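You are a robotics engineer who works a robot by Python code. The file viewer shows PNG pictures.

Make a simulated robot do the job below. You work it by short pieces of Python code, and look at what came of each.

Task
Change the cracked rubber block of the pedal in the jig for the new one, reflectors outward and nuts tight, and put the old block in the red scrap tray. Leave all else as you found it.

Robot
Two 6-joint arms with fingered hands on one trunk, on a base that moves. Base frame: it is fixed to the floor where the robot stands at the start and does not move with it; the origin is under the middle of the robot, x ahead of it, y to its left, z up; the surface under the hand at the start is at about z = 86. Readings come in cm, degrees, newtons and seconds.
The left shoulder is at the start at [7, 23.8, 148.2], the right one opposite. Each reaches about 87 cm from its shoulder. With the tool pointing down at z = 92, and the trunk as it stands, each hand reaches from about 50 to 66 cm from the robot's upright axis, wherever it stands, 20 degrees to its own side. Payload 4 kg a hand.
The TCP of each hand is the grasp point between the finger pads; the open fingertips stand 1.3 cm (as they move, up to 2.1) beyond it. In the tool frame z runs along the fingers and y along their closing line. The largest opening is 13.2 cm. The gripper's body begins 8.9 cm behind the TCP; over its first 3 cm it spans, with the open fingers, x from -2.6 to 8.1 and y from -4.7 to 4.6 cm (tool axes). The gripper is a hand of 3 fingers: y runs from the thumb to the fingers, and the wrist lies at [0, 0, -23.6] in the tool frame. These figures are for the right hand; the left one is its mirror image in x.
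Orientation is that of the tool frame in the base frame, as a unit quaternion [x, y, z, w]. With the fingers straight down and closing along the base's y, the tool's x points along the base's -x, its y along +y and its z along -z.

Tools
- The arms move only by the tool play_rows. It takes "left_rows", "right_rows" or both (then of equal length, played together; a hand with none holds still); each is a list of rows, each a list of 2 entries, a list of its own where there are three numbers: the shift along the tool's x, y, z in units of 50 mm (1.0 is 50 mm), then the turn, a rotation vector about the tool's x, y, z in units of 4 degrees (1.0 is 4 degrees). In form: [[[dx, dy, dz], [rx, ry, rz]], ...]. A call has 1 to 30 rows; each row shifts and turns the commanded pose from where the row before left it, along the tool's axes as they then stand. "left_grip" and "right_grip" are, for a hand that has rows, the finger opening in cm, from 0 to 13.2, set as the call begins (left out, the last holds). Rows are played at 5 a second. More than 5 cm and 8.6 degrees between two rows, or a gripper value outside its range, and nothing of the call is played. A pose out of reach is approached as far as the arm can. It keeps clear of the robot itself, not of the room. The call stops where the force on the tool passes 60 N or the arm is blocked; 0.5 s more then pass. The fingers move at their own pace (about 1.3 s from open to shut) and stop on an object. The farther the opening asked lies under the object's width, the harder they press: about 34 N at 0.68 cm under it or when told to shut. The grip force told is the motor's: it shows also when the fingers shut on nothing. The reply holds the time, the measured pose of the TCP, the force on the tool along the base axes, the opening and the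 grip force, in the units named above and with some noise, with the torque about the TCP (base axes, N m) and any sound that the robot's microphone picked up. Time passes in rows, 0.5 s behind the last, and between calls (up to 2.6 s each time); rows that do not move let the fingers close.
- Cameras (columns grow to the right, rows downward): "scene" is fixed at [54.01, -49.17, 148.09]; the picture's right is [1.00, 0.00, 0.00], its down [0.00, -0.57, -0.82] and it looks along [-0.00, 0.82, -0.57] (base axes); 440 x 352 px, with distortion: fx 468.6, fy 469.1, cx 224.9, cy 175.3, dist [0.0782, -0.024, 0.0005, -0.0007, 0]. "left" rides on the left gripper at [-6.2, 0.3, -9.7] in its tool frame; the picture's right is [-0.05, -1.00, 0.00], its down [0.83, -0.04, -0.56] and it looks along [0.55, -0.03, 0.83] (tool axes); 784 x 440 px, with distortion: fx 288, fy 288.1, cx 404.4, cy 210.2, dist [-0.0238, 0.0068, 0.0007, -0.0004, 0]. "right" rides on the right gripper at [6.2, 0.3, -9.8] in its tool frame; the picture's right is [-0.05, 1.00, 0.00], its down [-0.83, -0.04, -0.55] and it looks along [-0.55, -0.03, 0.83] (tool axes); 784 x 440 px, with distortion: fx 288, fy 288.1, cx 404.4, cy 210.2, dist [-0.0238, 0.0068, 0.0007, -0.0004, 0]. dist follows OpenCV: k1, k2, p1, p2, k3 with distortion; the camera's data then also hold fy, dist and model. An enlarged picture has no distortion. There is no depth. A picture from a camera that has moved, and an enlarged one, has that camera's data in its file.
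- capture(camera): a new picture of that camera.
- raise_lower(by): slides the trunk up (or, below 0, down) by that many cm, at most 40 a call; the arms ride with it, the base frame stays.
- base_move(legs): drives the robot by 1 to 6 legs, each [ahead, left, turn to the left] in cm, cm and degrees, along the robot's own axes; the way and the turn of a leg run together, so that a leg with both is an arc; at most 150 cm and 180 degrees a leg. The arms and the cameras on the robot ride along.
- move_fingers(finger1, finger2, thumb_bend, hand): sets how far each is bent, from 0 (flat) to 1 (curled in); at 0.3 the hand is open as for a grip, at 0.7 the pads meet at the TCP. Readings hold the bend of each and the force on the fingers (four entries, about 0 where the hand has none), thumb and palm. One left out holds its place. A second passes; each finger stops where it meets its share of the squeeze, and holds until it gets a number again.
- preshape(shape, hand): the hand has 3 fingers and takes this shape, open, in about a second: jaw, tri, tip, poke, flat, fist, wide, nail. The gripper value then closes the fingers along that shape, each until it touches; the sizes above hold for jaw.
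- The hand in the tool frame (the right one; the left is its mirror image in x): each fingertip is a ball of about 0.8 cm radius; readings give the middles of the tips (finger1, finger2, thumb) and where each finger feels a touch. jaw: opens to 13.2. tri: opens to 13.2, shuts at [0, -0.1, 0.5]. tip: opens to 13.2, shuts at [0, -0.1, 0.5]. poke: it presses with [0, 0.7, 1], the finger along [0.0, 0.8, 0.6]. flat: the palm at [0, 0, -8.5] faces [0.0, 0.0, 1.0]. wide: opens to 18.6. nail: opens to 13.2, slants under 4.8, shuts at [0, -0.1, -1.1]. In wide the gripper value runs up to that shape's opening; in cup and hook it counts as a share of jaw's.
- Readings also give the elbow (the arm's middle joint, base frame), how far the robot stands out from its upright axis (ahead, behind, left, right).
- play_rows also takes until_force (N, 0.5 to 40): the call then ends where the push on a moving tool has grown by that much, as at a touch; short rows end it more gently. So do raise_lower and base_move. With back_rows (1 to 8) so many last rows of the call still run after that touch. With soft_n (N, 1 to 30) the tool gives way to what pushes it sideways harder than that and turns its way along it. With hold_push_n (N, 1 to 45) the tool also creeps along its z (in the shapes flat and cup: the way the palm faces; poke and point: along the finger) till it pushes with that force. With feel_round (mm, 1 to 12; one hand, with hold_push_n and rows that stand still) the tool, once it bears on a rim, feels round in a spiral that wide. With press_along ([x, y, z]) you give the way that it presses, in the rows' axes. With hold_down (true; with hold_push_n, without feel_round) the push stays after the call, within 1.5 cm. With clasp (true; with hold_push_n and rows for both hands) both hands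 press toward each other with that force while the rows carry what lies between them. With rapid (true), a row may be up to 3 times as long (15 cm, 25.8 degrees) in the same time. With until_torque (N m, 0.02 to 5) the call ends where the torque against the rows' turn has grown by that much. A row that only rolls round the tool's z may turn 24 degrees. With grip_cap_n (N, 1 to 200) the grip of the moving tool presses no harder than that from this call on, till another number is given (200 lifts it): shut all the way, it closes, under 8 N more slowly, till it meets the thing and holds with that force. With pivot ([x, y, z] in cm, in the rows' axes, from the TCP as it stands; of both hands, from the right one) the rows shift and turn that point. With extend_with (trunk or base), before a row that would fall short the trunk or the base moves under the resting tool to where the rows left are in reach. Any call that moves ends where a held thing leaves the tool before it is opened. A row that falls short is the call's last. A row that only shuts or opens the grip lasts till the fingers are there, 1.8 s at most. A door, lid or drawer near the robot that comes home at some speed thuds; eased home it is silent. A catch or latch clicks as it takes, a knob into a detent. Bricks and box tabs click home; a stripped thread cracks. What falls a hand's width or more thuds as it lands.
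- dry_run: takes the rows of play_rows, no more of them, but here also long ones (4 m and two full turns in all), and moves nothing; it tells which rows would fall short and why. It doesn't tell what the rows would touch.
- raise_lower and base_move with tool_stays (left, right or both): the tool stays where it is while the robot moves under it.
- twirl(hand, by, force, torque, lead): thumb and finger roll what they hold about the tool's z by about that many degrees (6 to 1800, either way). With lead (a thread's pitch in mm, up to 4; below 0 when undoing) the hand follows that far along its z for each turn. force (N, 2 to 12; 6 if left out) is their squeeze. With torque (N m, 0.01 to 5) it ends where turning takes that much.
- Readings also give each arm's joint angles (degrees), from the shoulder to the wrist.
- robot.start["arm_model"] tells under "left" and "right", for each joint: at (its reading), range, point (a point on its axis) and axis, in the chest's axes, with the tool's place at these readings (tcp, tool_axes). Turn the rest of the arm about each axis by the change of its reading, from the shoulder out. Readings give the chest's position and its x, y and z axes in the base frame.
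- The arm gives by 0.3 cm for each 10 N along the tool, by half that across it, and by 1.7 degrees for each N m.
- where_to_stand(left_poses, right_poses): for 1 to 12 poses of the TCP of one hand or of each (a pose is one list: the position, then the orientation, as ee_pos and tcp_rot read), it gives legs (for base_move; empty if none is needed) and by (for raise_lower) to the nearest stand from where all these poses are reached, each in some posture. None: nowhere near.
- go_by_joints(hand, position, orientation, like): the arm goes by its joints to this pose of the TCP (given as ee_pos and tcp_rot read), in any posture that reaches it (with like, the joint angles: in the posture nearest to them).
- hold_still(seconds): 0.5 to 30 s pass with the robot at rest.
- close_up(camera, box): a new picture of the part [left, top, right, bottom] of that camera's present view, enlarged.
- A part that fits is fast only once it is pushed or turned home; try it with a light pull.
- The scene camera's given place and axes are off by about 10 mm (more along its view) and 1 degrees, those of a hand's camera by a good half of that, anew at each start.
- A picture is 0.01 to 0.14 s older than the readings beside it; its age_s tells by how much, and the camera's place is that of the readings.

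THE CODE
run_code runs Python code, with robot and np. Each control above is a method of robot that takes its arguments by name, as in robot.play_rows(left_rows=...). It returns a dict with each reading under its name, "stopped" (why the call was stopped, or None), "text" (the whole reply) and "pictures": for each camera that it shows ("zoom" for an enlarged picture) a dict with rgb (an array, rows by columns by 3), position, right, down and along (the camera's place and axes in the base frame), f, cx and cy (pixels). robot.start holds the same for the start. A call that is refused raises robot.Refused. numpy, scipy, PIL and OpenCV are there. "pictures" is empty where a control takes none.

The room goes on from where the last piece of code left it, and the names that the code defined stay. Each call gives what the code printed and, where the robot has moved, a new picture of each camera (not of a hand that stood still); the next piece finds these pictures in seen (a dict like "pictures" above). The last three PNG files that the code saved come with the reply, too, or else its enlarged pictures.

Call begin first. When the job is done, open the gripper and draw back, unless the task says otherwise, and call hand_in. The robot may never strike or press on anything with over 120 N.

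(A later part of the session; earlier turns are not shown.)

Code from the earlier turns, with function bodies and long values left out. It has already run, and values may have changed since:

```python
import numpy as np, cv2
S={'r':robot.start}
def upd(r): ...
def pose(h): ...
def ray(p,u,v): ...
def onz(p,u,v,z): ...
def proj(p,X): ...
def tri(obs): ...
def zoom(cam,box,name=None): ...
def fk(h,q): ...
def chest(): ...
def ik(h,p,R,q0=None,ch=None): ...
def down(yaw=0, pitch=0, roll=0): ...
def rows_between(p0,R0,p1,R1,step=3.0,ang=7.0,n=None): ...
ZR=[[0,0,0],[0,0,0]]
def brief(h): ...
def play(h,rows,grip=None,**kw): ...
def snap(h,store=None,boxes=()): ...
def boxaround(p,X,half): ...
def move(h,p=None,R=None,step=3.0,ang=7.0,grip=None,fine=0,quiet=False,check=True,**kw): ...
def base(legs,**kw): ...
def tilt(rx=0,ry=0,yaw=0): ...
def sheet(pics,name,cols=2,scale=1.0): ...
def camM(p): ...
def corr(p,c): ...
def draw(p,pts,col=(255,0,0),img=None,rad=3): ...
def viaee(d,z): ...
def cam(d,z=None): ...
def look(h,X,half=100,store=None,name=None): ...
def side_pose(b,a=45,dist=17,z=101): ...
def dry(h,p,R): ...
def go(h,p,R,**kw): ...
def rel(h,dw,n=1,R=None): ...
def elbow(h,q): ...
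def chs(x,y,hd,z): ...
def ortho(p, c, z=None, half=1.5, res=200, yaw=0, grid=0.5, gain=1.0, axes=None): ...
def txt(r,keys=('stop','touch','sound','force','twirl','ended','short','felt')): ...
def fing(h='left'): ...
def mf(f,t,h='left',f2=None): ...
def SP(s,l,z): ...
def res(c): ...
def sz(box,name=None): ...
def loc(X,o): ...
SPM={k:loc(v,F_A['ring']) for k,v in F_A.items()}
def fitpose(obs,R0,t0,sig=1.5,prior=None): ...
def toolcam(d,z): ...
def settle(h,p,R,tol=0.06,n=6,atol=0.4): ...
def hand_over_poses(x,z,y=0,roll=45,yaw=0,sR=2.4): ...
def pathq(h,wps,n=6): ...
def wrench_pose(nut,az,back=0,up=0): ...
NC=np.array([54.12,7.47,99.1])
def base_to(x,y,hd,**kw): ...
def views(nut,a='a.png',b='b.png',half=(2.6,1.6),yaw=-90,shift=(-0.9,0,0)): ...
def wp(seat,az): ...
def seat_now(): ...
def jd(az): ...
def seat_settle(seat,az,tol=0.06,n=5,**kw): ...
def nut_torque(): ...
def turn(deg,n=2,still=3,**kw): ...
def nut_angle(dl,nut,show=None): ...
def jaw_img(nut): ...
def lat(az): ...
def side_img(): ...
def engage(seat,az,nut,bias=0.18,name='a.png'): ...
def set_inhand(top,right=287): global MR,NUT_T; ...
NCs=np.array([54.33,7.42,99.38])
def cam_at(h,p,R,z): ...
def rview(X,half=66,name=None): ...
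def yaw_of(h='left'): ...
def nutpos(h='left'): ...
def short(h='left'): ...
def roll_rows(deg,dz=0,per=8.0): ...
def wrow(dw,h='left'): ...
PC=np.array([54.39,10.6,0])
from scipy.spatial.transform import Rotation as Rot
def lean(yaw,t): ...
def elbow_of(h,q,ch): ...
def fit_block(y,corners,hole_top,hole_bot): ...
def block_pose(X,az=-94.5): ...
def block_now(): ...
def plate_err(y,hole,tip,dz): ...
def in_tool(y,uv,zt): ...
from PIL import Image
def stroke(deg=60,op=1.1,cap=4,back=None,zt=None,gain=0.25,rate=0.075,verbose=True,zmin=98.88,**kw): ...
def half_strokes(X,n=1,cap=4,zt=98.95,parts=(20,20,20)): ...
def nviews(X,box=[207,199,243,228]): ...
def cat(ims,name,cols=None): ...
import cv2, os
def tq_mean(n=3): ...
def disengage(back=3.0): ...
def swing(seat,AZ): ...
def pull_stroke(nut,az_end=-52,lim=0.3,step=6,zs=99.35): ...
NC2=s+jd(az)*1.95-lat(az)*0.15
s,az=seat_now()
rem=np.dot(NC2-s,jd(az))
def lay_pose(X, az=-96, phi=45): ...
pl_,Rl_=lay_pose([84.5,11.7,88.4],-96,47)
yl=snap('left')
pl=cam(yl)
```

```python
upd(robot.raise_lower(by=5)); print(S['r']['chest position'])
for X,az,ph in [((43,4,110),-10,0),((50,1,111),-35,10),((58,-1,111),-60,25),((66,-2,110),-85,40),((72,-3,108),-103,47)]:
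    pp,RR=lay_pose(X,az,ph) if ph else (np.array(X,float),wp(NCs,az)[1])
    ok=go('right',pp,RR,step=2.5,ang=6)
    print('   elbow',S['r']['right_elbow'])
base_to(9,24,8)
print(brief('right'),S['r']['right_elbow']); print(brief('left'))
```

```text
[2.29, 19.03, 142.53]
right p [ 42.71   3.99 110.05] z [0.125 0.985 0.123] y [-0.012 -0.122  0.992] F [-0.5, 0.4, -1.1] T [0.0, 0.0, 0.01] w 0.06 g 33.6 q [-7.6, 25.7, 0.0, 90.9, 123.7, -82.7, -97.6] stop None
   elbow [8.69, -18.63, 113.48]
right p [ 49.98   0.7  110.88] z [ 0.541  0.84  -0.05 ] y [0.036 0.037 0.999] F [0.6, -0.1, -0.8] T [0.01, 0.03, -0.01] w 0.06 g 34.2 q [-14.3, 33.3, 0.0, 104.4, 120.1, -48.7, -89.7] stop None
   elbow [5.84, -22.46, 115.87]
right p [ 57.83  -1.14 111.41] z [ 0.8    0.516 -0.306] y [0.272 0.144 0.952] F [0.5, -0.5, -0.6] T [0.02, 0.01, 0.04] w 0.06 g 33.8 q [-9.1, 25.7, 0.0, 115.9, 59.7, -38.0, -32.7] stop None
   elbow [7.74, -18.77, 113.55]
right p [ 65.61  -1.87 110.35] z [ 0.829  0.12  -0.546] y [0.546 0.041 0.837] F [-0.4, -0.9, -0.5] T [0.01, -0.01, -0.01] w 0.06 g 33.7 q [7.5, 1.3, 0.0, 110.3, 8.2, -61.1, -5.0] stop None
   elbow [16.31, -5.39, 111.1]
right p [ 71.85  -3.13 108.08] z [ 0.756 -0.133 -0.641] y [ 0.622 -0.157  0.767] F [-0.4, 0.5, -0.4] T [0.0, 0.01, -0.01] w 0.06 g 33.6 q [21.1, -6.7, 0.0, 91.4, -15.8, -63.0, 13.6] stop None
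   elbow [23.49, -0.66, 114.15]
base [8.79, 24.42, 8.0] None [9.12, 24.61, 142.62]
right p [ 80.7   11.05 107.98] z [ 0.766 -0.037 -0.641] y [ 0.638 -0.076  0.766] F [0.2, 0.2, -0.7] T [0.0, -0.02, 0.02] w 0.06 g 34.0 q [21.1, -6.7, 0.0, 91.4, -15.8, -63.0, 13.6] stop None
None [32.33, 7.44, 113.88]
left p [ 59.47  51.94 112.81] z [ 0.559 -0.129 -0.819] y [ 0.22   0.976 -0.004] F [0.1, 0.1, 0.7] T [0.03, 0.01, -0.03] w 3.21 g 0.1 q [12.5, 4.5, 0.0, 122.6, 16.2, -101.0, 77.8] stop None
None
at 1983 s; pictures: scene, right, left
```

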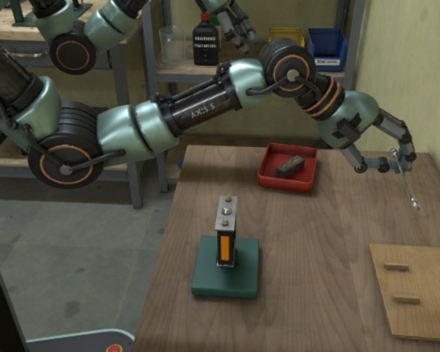

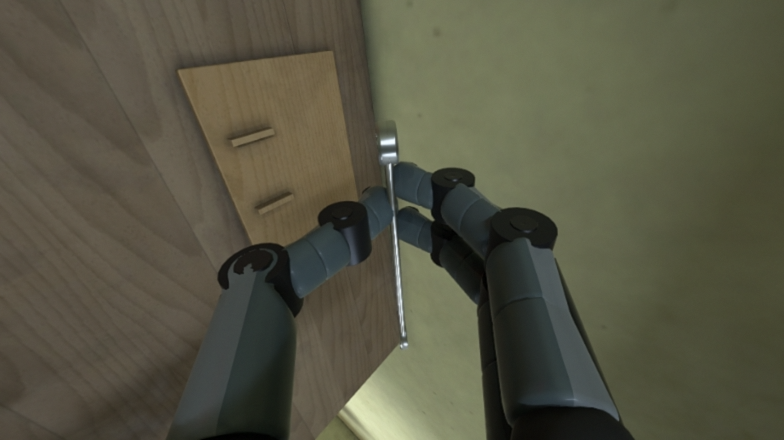

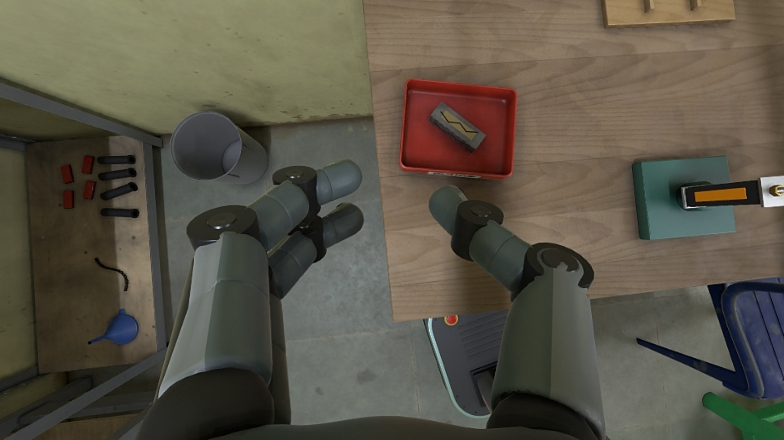

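```python
pl_,Rl_=lay_pose([84.6,11.9,88.4],-96,47)
go('right',pl_+[0,0,9],Rl_,step=2.0,ang=6)
print(S['r']['right_elbow'])
go('right',pl_+[0,0,3],Rl_,step=1.5,ang=6,until_force=4)
settle('right',pl_+[0,0,3],Rl_)
print(S['r']['right_elbow'])
p,R=pose('right'); w=p-R.apply([0,0,23.6]); e=np.array(S['r']['right_elbow'])
t=(55-e[0])/(w[0]-e[0]); print('forearm axis over pedal',e+(w-e)*t)
zt=sz([340,215,440,325],'c.png')
yr=snap('right')
im=zoom('right',[250,80,520,400],'b.png')
```

```text
right p [84.35 11.83 97.93] z [ 0.766 -0.037 -0.641] y [ 0.638 -0.076  0.766] F [0.8, 0.7, -0.4] T [0.02, 0.0, 0.0] w 0.06 g 34.0 q [25.9, -5.2, 0.0, 65.9, -19.1, -43.2, 21.6] stop None
[34.84, 7.14, 115.4]
right p [84.49 12.02 91.48] z [ 0.767 -0.032 -0.641] y [ 0.637 -0.085  0.766] F [-0.1, 1.4, 0.0] T [-0.01, 0.03, 0.02] w 0.06 g 34.4 q [28.9, -4.6, 0.0, 49.6, -24.3, -30.6, 29.6] stop None
right p [84.56 11.98 91.7 ] z [ 0.767 -0.038 -0.641] y [ 0.637 -0.084  0.766] F [-0.4, 0.3, 0.5] T [0.04, 0.0, 0.02] w 0.06 g 34.1 q [29.3, -4.7, 0.0, 49.3, -24.9, -30.9, 30.0] stop None
[36.61, 6.86, 116.18]
forearm axis over pedal [ 55.          10.56117759 110.41959357]
at 1993 s; pictures: scene, right, c.png, b.png
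```

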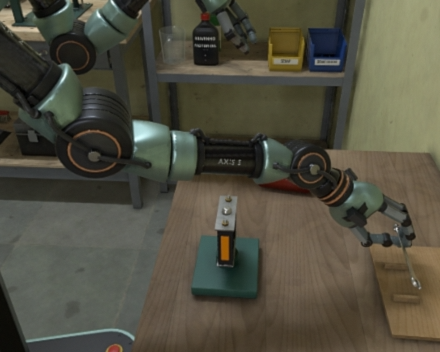

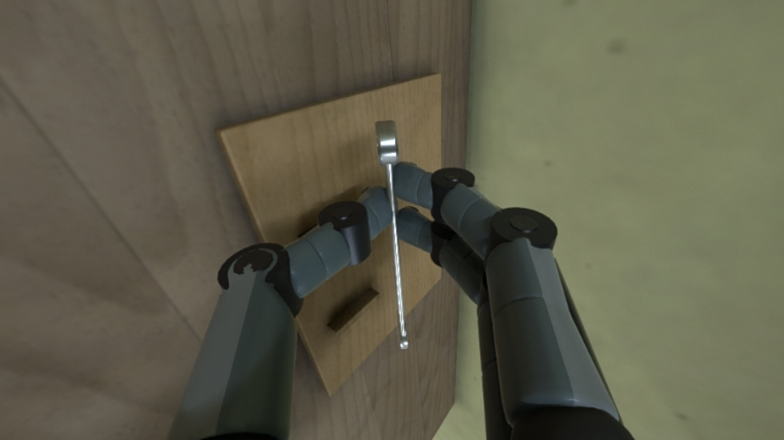

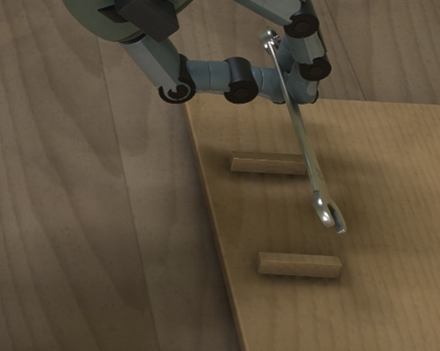

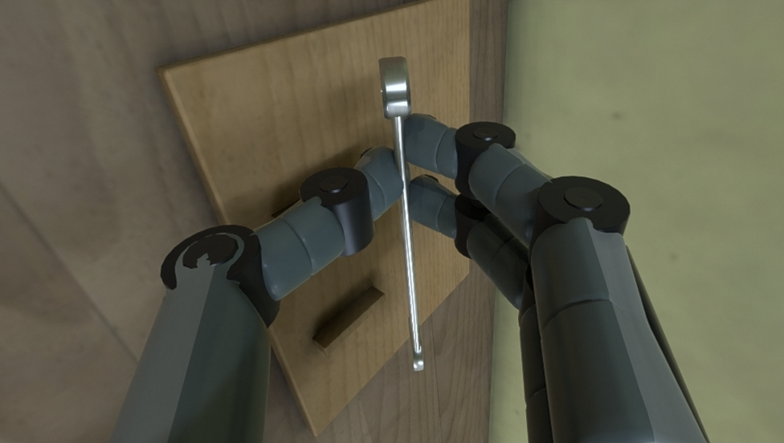

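```python
print('rest1',np.round(onz(zt,231,156,87.87),2),np.round(onz(zt,305,159,87.87),2),'rest2',np.round(onz(zt,259,257,87.87),2),np.round(onz(zt,340,261,87.87),2))
print('ring',np.round(onz(zt,269,40,91.4),2),'jaw',np.round(onz(zt,329,214,91.4),2), seat_now())
r=play('right',rel('right',[0,0,-1.8],5)+rel('right',[0,0,-1.8],15),None,until_force=1.5)
print(brief('right'),fing('right'))
zt=sz([345,225,440,325],'c.png')
im=zoom('right',[250,80,520,400],'b.png')
```

```text
rest1 [81.84  9.95 87.87] [85.79  9.7  87.87] rest2 [81.21  2.87 87.87] [85.2   2.59 87.87]
ring [84.87 15.42 91.4 ] jaw [83.78  2.45 91.4 ] (array([83.81152412,  2.34187511, 91.24726006]), np.float64(-96.20233392882011))
STOPPED stopped in row 17 (right hand): the force on the tool changed by as much as was asked; the commanded pose now lies on the row's line, as far along as the tool got
right p [84.67 12.08 88.94] z [ 0.767 -0.04  -0.64 ] y [ 0.636 -0.084  0.767] F [-1.1, 0.1, 1.4] T [-0.1, -0.01, -0.04] w 0.02 g 33.9 q [32.9, -4.4, 0.0, 37.8, -32.0, -24.1, 38.2] stop stopped in row 17 (right hand): the force on the tool changed by as much as was asked; the commanded pose now lies on the row's line, as far along as the tool got
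  w 0.02 g 33.9 tips [[1.19, 0.51, 0.44], [-1.32, 0.63, 0.39], [-0.03, -0.64, 0.27]] ff [15.0, 16.8, 0.0, 0.0, 31.4, 0.0] touch ['right_touch: [[1.14, 0.06, 0.32], [-1.16, 0.1, 0.35], [0.06, -0.28, 0.3]]'] []
None None
at 1997 s; pictures: scene, right, c.png, b.png
```

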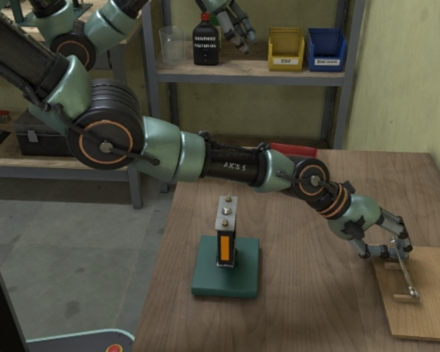

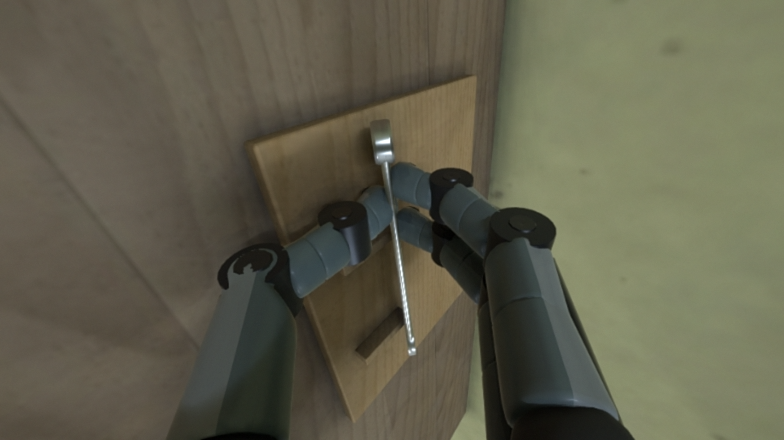

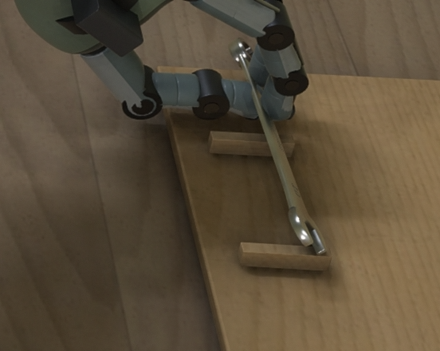

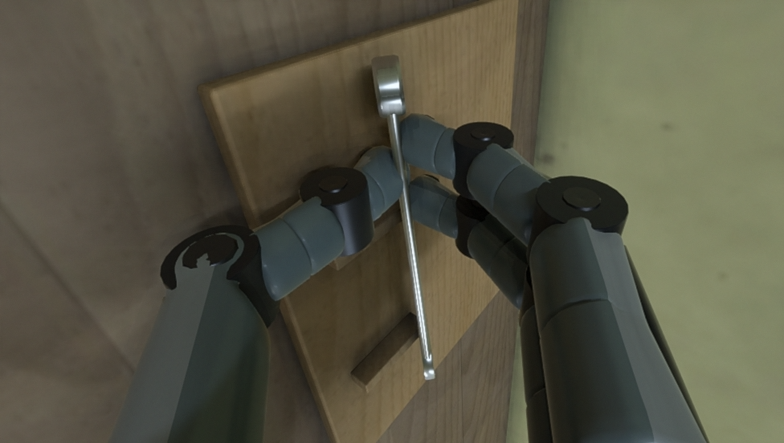

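```python
r=play('right',rel('right',[0,0,0.5],2)+rel('right',[-0.35,-0.55,0],3)+[ZR],None,until_force=3)
r=play('right',rel('right',[0,0,-1.0],12),None,until_force=1.8)
print(brief('right'),fing('right'))
zt=sz([345,225,440,325],'c.png')
im=zoom('right',[250,80,520,400],'b.png')
```

```text
STOPPED stopped in row 12 (right hand): the force on the tool changed by as much as was asked; the commanded pose now lies on the row's line, as far along as the tool got
right p [84.32 11.57 88.68] z [ 0.766 -0.038 -0.641] y [ 0.638 -0.079  0.766] F [0.2, -0.4, 1.7] T [-0.16, -0.01, 0.01] w 0.02 g 34.0 q [31.6, -4.0, 0.0, 39.6, -30.7, -24.3, 36.8] stop stopped in row 12 (right hand): the force on the tool changed by as much as was asked; the commanded pose now lies on the row's line, as far along as the tool got
  w 0.02 g 34.0 tips [[1.15, 0.4, 0.37], [-1.32, 0.63, 0.39], [-0.03, -0.64, 0.27]] ff [14.0, 18.3, 0.0, 0.0, 31.1, 0.0] touch ['right_touch: [[1.04, -0.04, 0.27], [-1.25, 0.07, 0.39], [0.0, -0.26, 0.27]]'] []
None None
at 2002 s; pictures: scene, right, c.png, b.png
```

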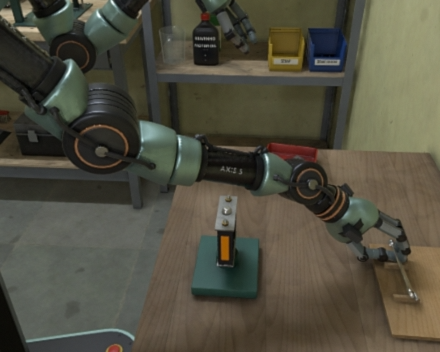

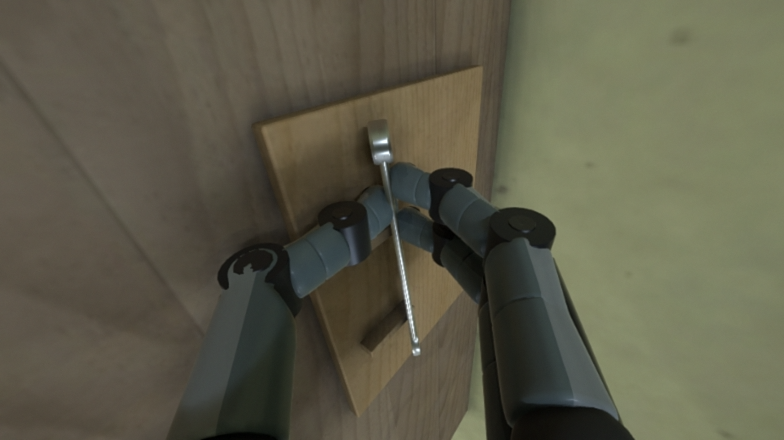

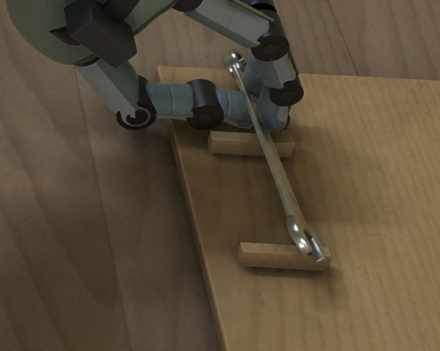

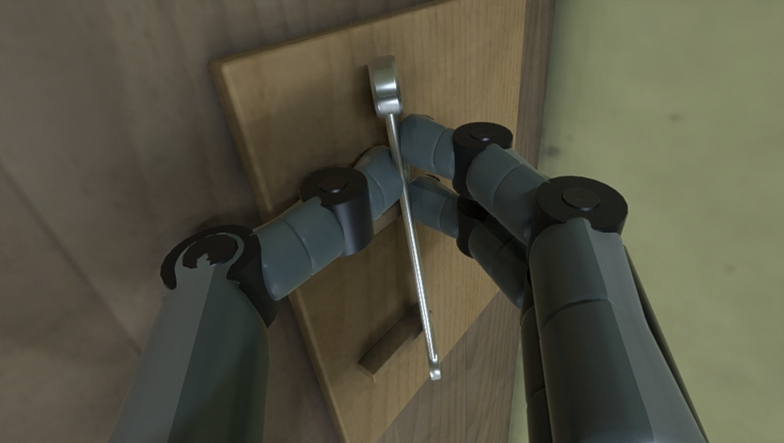

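```python
r=play('right',[ZR]*4,0,grip_cap_n=6)
r=play('right',[ZR]*4,0,grip_cap_n=1.5)
print(brief('right'),fing('right'),S['r']['right_bend'])
z1=sz([345,225,440,325],'a.png')
b=S['r']['right_bend']
upd(robot.move_fingers(finger1=0.67,finger2=0.67,hand='right'))
upd(robot.move_fingers(finger1=0.52,finger2=0.52,hand='right'))
print(brief('right'),fing('right'),S['r']['right_bend'])
zt=sz([345,225,440,325],'c.png')
im=zoom('right',[250,80,520,400],'b.png')
```

```text
right p [84.33 11.61 88.72] z [ 0.768 -0.036 -0.64 ] y [ 0.636 -0.084  0.767] F [0.2, -1.0, 2.6] T [-0.02, 0.01, 0.0] w 0.0 g 1.8 q [31.7, -4.0, 0.0, 39.5, -30.4, -24.2, 36.8] stop None
  w 0.0 g 1.8 tips [[1.2, 0.7, 0.58], [-1.18, 0.8, 0.49], [0.06, -0.85, 0.42]] ff [0.9, 2.2, 0.0, 0.0, 5.7, 0.0] touch ['right_touch: [[1.07, -0.03, 0.48], [-1.22, 0.09, 0.49], [-0.04, -0.89, 0.67]]'] []
None None [0.7, 0.7, 0.7]
right p [84.28 11.6  88.69] z [ 0.767 -0.038 -0.641] y [ 0.637 -0.084  0.766] F [-0.5, -0.3, 0.1] T [0.03, 0.02, -0.01] w 0.97 g 0.5 q [31.7, -4.0, 0.0, 39.4, -30.4, -24.2, 36.8] stop None
  w 0.97 g 0.5 tips [[1.19, 1.28, 0.59], [-1.12, 1.4, 0.61], [-0.07, -0.79, 0.48]] ff [0.0, 0.0, 0.0, 0.1, 1.4, 0.1] touch ['right_touch: [-, -, [0.0, -1.18, 0.78]]'] []
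None None [0.66, 0.66, 0.7]
at 2007 s; pictures: scene, right, a.png, c.png, b.png
```

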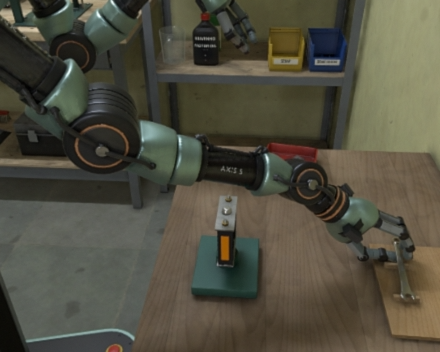

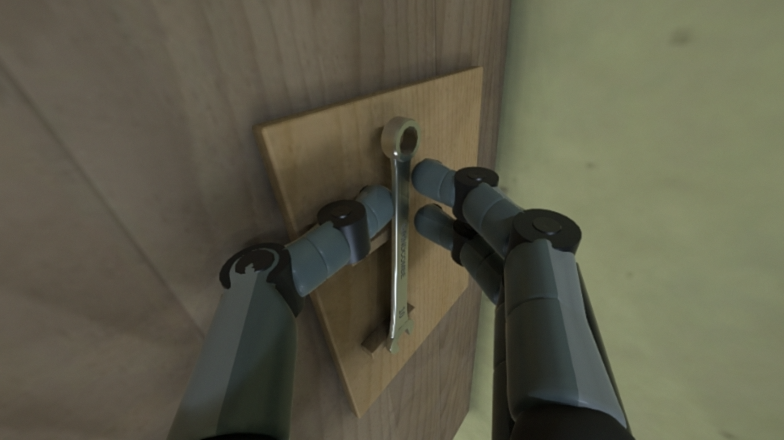

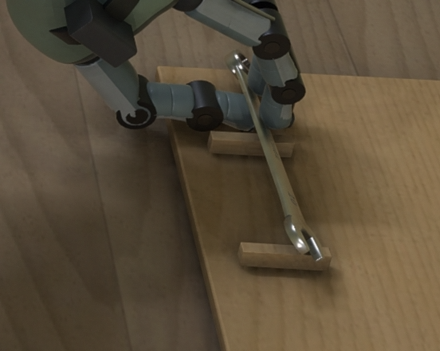

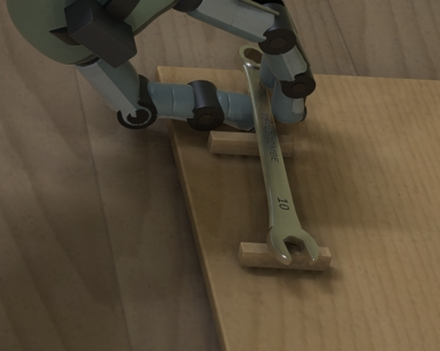

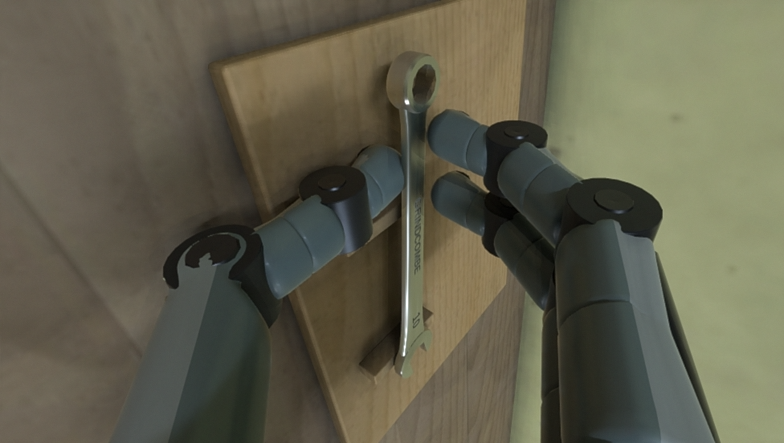

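```python
for i in range(4):
    upd(robot.move_fingers(finger1=0.5,finger2=0.5,hand='right'))
    if S['r']['right_bend'][0]<0.56: break
print(fing('right'),S['r']['right_bend'])
r=play('right',rel('right',[-0.8,0.1,0.08],4)+rel('right',[-1.2,0.1,0.6],3)+rel('right',[-1,0,6],5)+[ZR],None,until_force=5)
print(brief('right'),fing('right'))
zt=sz([345,225,440,325],'c.png')
im=zoom('right',[150,40,520,400],'b.png')
```

```text
w 1.9 g 0.9 tips [[1.18, 2.31, 0.54], [-1.17, 2.42, 0.61], [-0.07, -0.79, 0.48]] ff [0.1, 0.1, 0.0, 0.0, 1.4, 0.0] touch ['right_touch: [-, -, [0.03, -1.31, 0.73]]'] []
None [0.6, 0.6, 0.7]
right p [81.2  11.75 95.14] z [ 0.765 -0.037 -0.643] y [ 0.639 -0.083  0.765] F [0.2, 0.8, -0.2] T [0.0, 0.03, -0.01] w 2.73 g 0.1 q [19.8, -5.9, 0.0, 69.9, -20.3, -41.2, 22.4] stop None
  w 2.73 g 0.1 tips [[1.23, 3.24, 0.76], [-1.14, 3.19, 0.67], [-0.09, -0.91, 0.45]] ff [0.1, 0.0, 0.1, 0.0, 0.1, 0.1] touch [] []
None None
at 2015 s; pictures: scene, right, c.png, b.png
```

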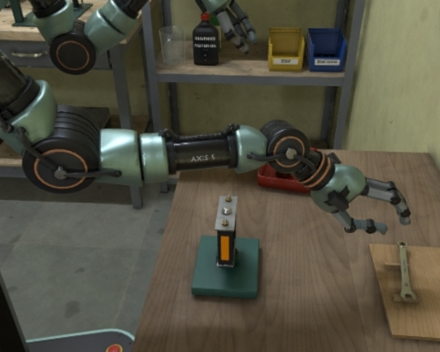

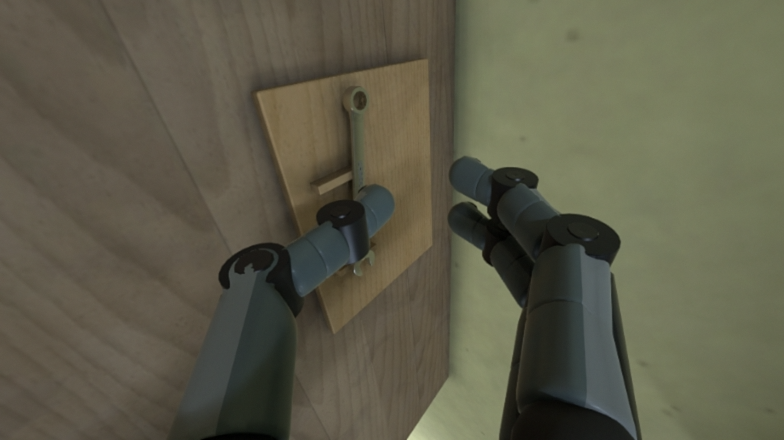

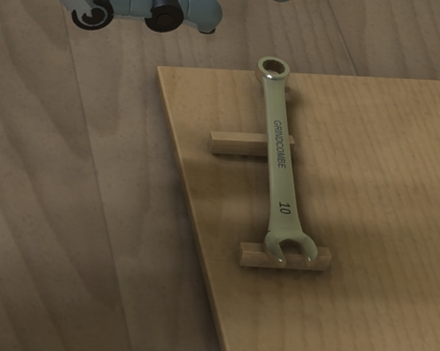

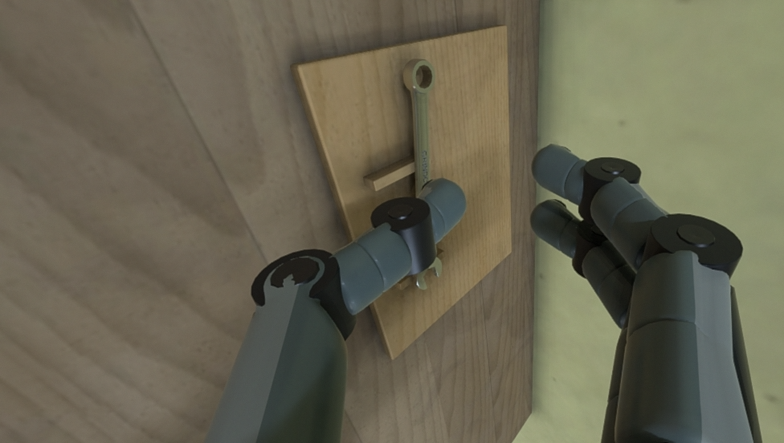

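```python
print('ring',np.round(onz(zt,273,66,88.5),2),'throat',np.round(onz(zt,291,240,88.3),2))
p,R=pose('right')
go('right',p+[-5,-3,14],R,step=2.5,grip=9,grip_cap_n=200)
go('right',np.array([62,-8,113.0]),R,step=2.5)
print(S['r']['right_elbow'])
r=play('left',[ZR]*3,9,grip_cap_n=200)
base_to(-14,14,0)
print(brief('left')); print(brief('right'))
now=robot.capture(camera='scene')['pictures']['scene']['rgb']
st=robot.start['pictures']['scene']['rgb']
both=np.hstack([cv2.resize(np.array(st),None,fx=1.6,fy=1.6,interpolation=cv2.INTER_CUBIC),cv2.resize(np.array(now),None,fx=1.6,fy=1.6,interpolation=cv2.INTER_CUBIC)])
Image.fromarray(both.astype(np.uint8)).save('a.png')
z=sz([180,185,275,305],'c.png')
```

```text
ring [86.23 14.35 88.5 ] throat [83.43  2.95 88.3 ]
right p [ 76.26   8.65 109.23] z [ 0.765 -0.037 -0.643] y [ 0.639 -0.083  0.765] F [0.8, 0.4, 0.4] T [-0.06, 0.01, 0.03] w 8.69 g 0.1 q [14.0, -4.9, 0.0, 104.2, -13.0, -68.5, 11.8] stop None
right p [ 61.88  -7.63 113.38] z [ 0.762 -0.04  -0.646] y [ 0.642 -0.083  0.763] F [1.3, 0.2, 1.1] T [0.04, 0.01, 0.01] w 8.69 g 0.1 q [-30.3, 89.4, 0.0, 135.4, 12.3, -54.6, 90.5] stop None
[25.82, -29.53, 140.9]
base [-14.2, 13.32, -0.8] None [-14.29, 13.46, 142.68]
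left p [ 39.88  33.11 112.74] z [ 0.533 -0.211 -0.819] y [ 0.365  0.931 -0.002] F [0.1, 0.0, -0.5] T [-0.01, -0.02, 0.0] w 8.72 g 0.0 q [12.5, 4.7, 0.0, 122.4, 16.5, -100.7, 77.9] stop None
None
right p [ 33.28 -26.06 113.49] z [ 0.748 -0.157 -0.645] y [ 0.622 -0.176  0.763] F [0.4, 0.5, -0.3] T [-0.02, 0.0, -0.01] w 8.69 g 0.0 q [-30.3, 89.3, 0.0, 135.4, 12.4, -54.5, 90.3] stop None
None
at 2027 s; pictures: scene, right, left, a.png, c.png
```

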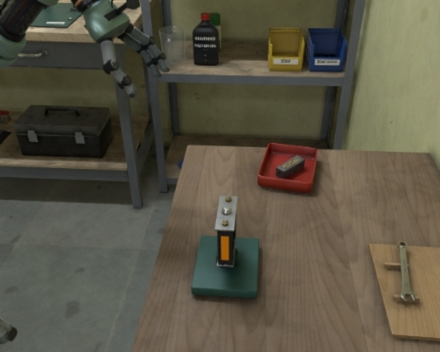

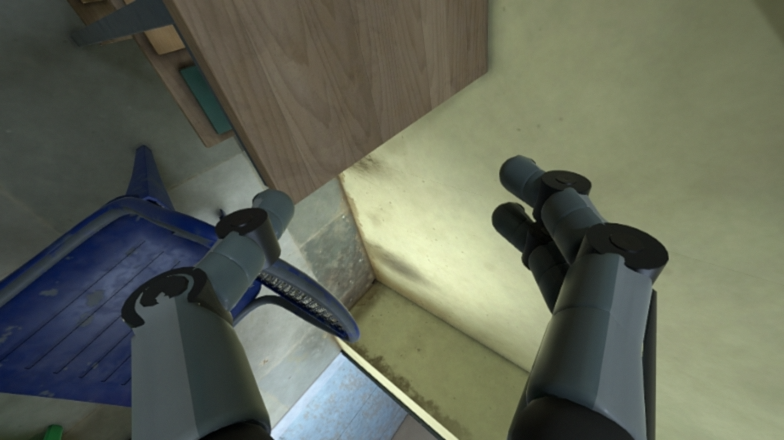

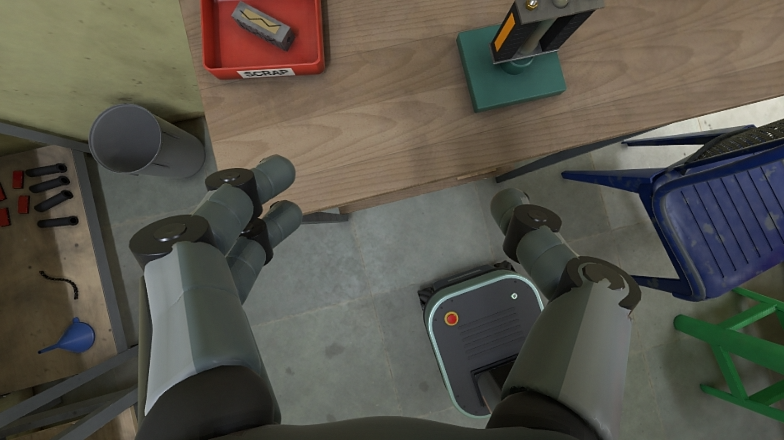

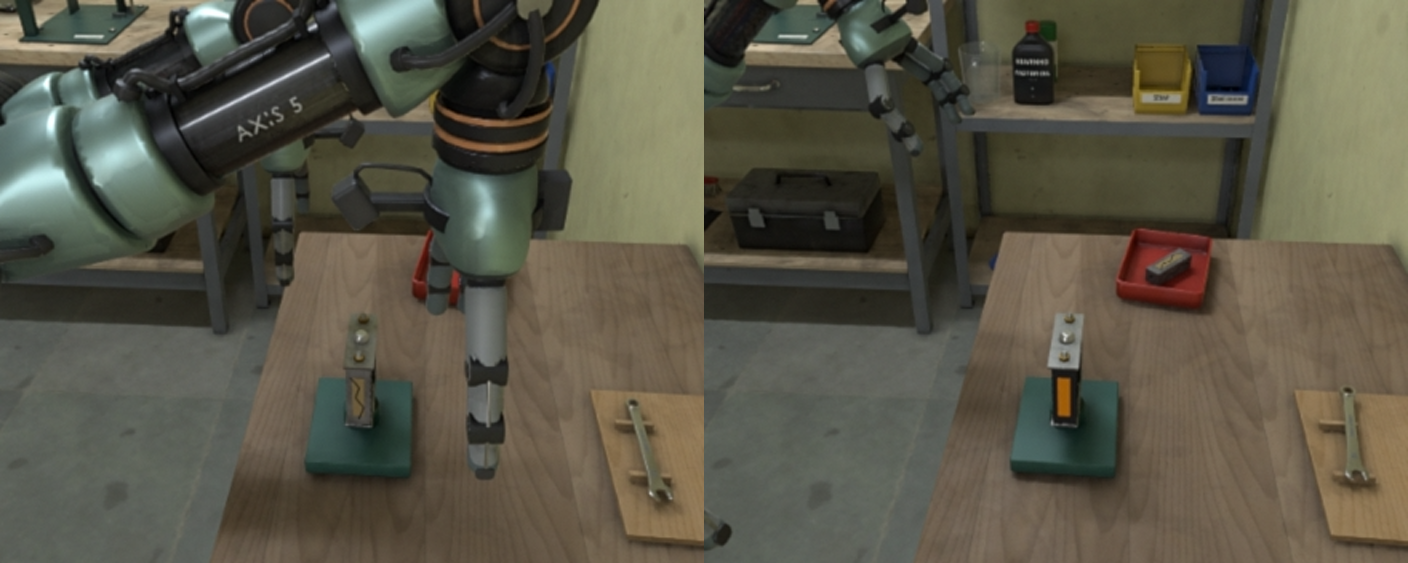

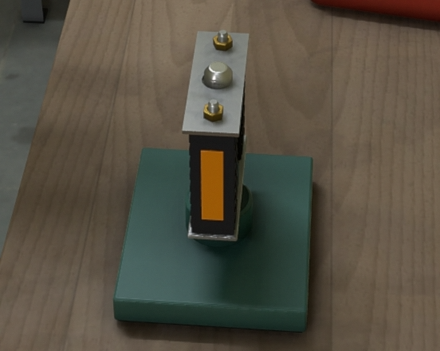

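```python
upd(robot.hold_still(seconds=5))
print([l for l in S['r']['text'].split('\n') if 'sound' in l], S['r']['left_width'], S['r']['right_width'])
z1=sz([345,225,440,325],'a.png')
z2=sz([200,190,254,272],'b.png')
im=zoom('left',[440,0,620,120],'c.png')
```

```text
[] 8.72 8.69
at 2032 s; pictures: scene, a.png, b.png, c.png
```

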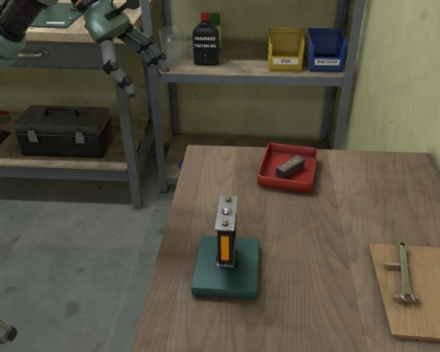

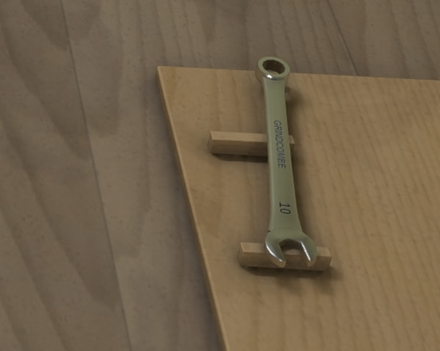

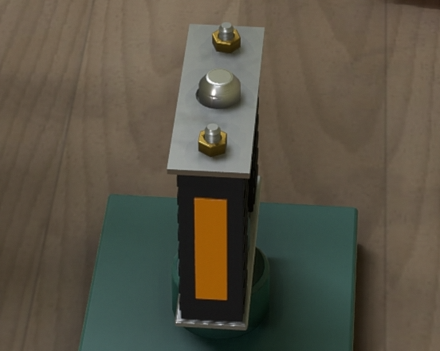

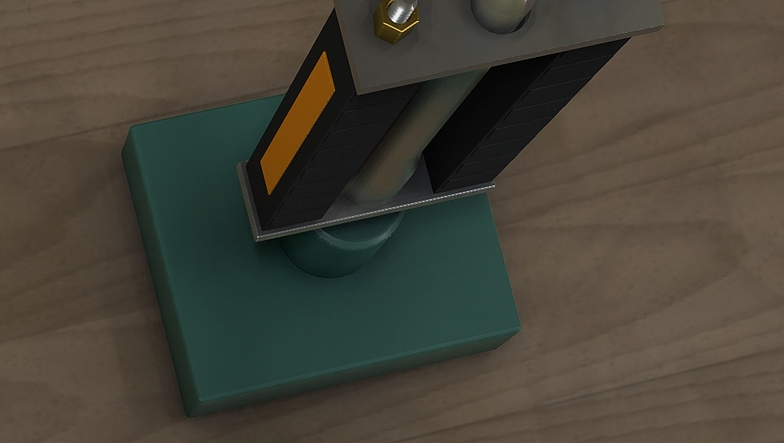

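Request:
hand_in()

```text
Handed in.
```

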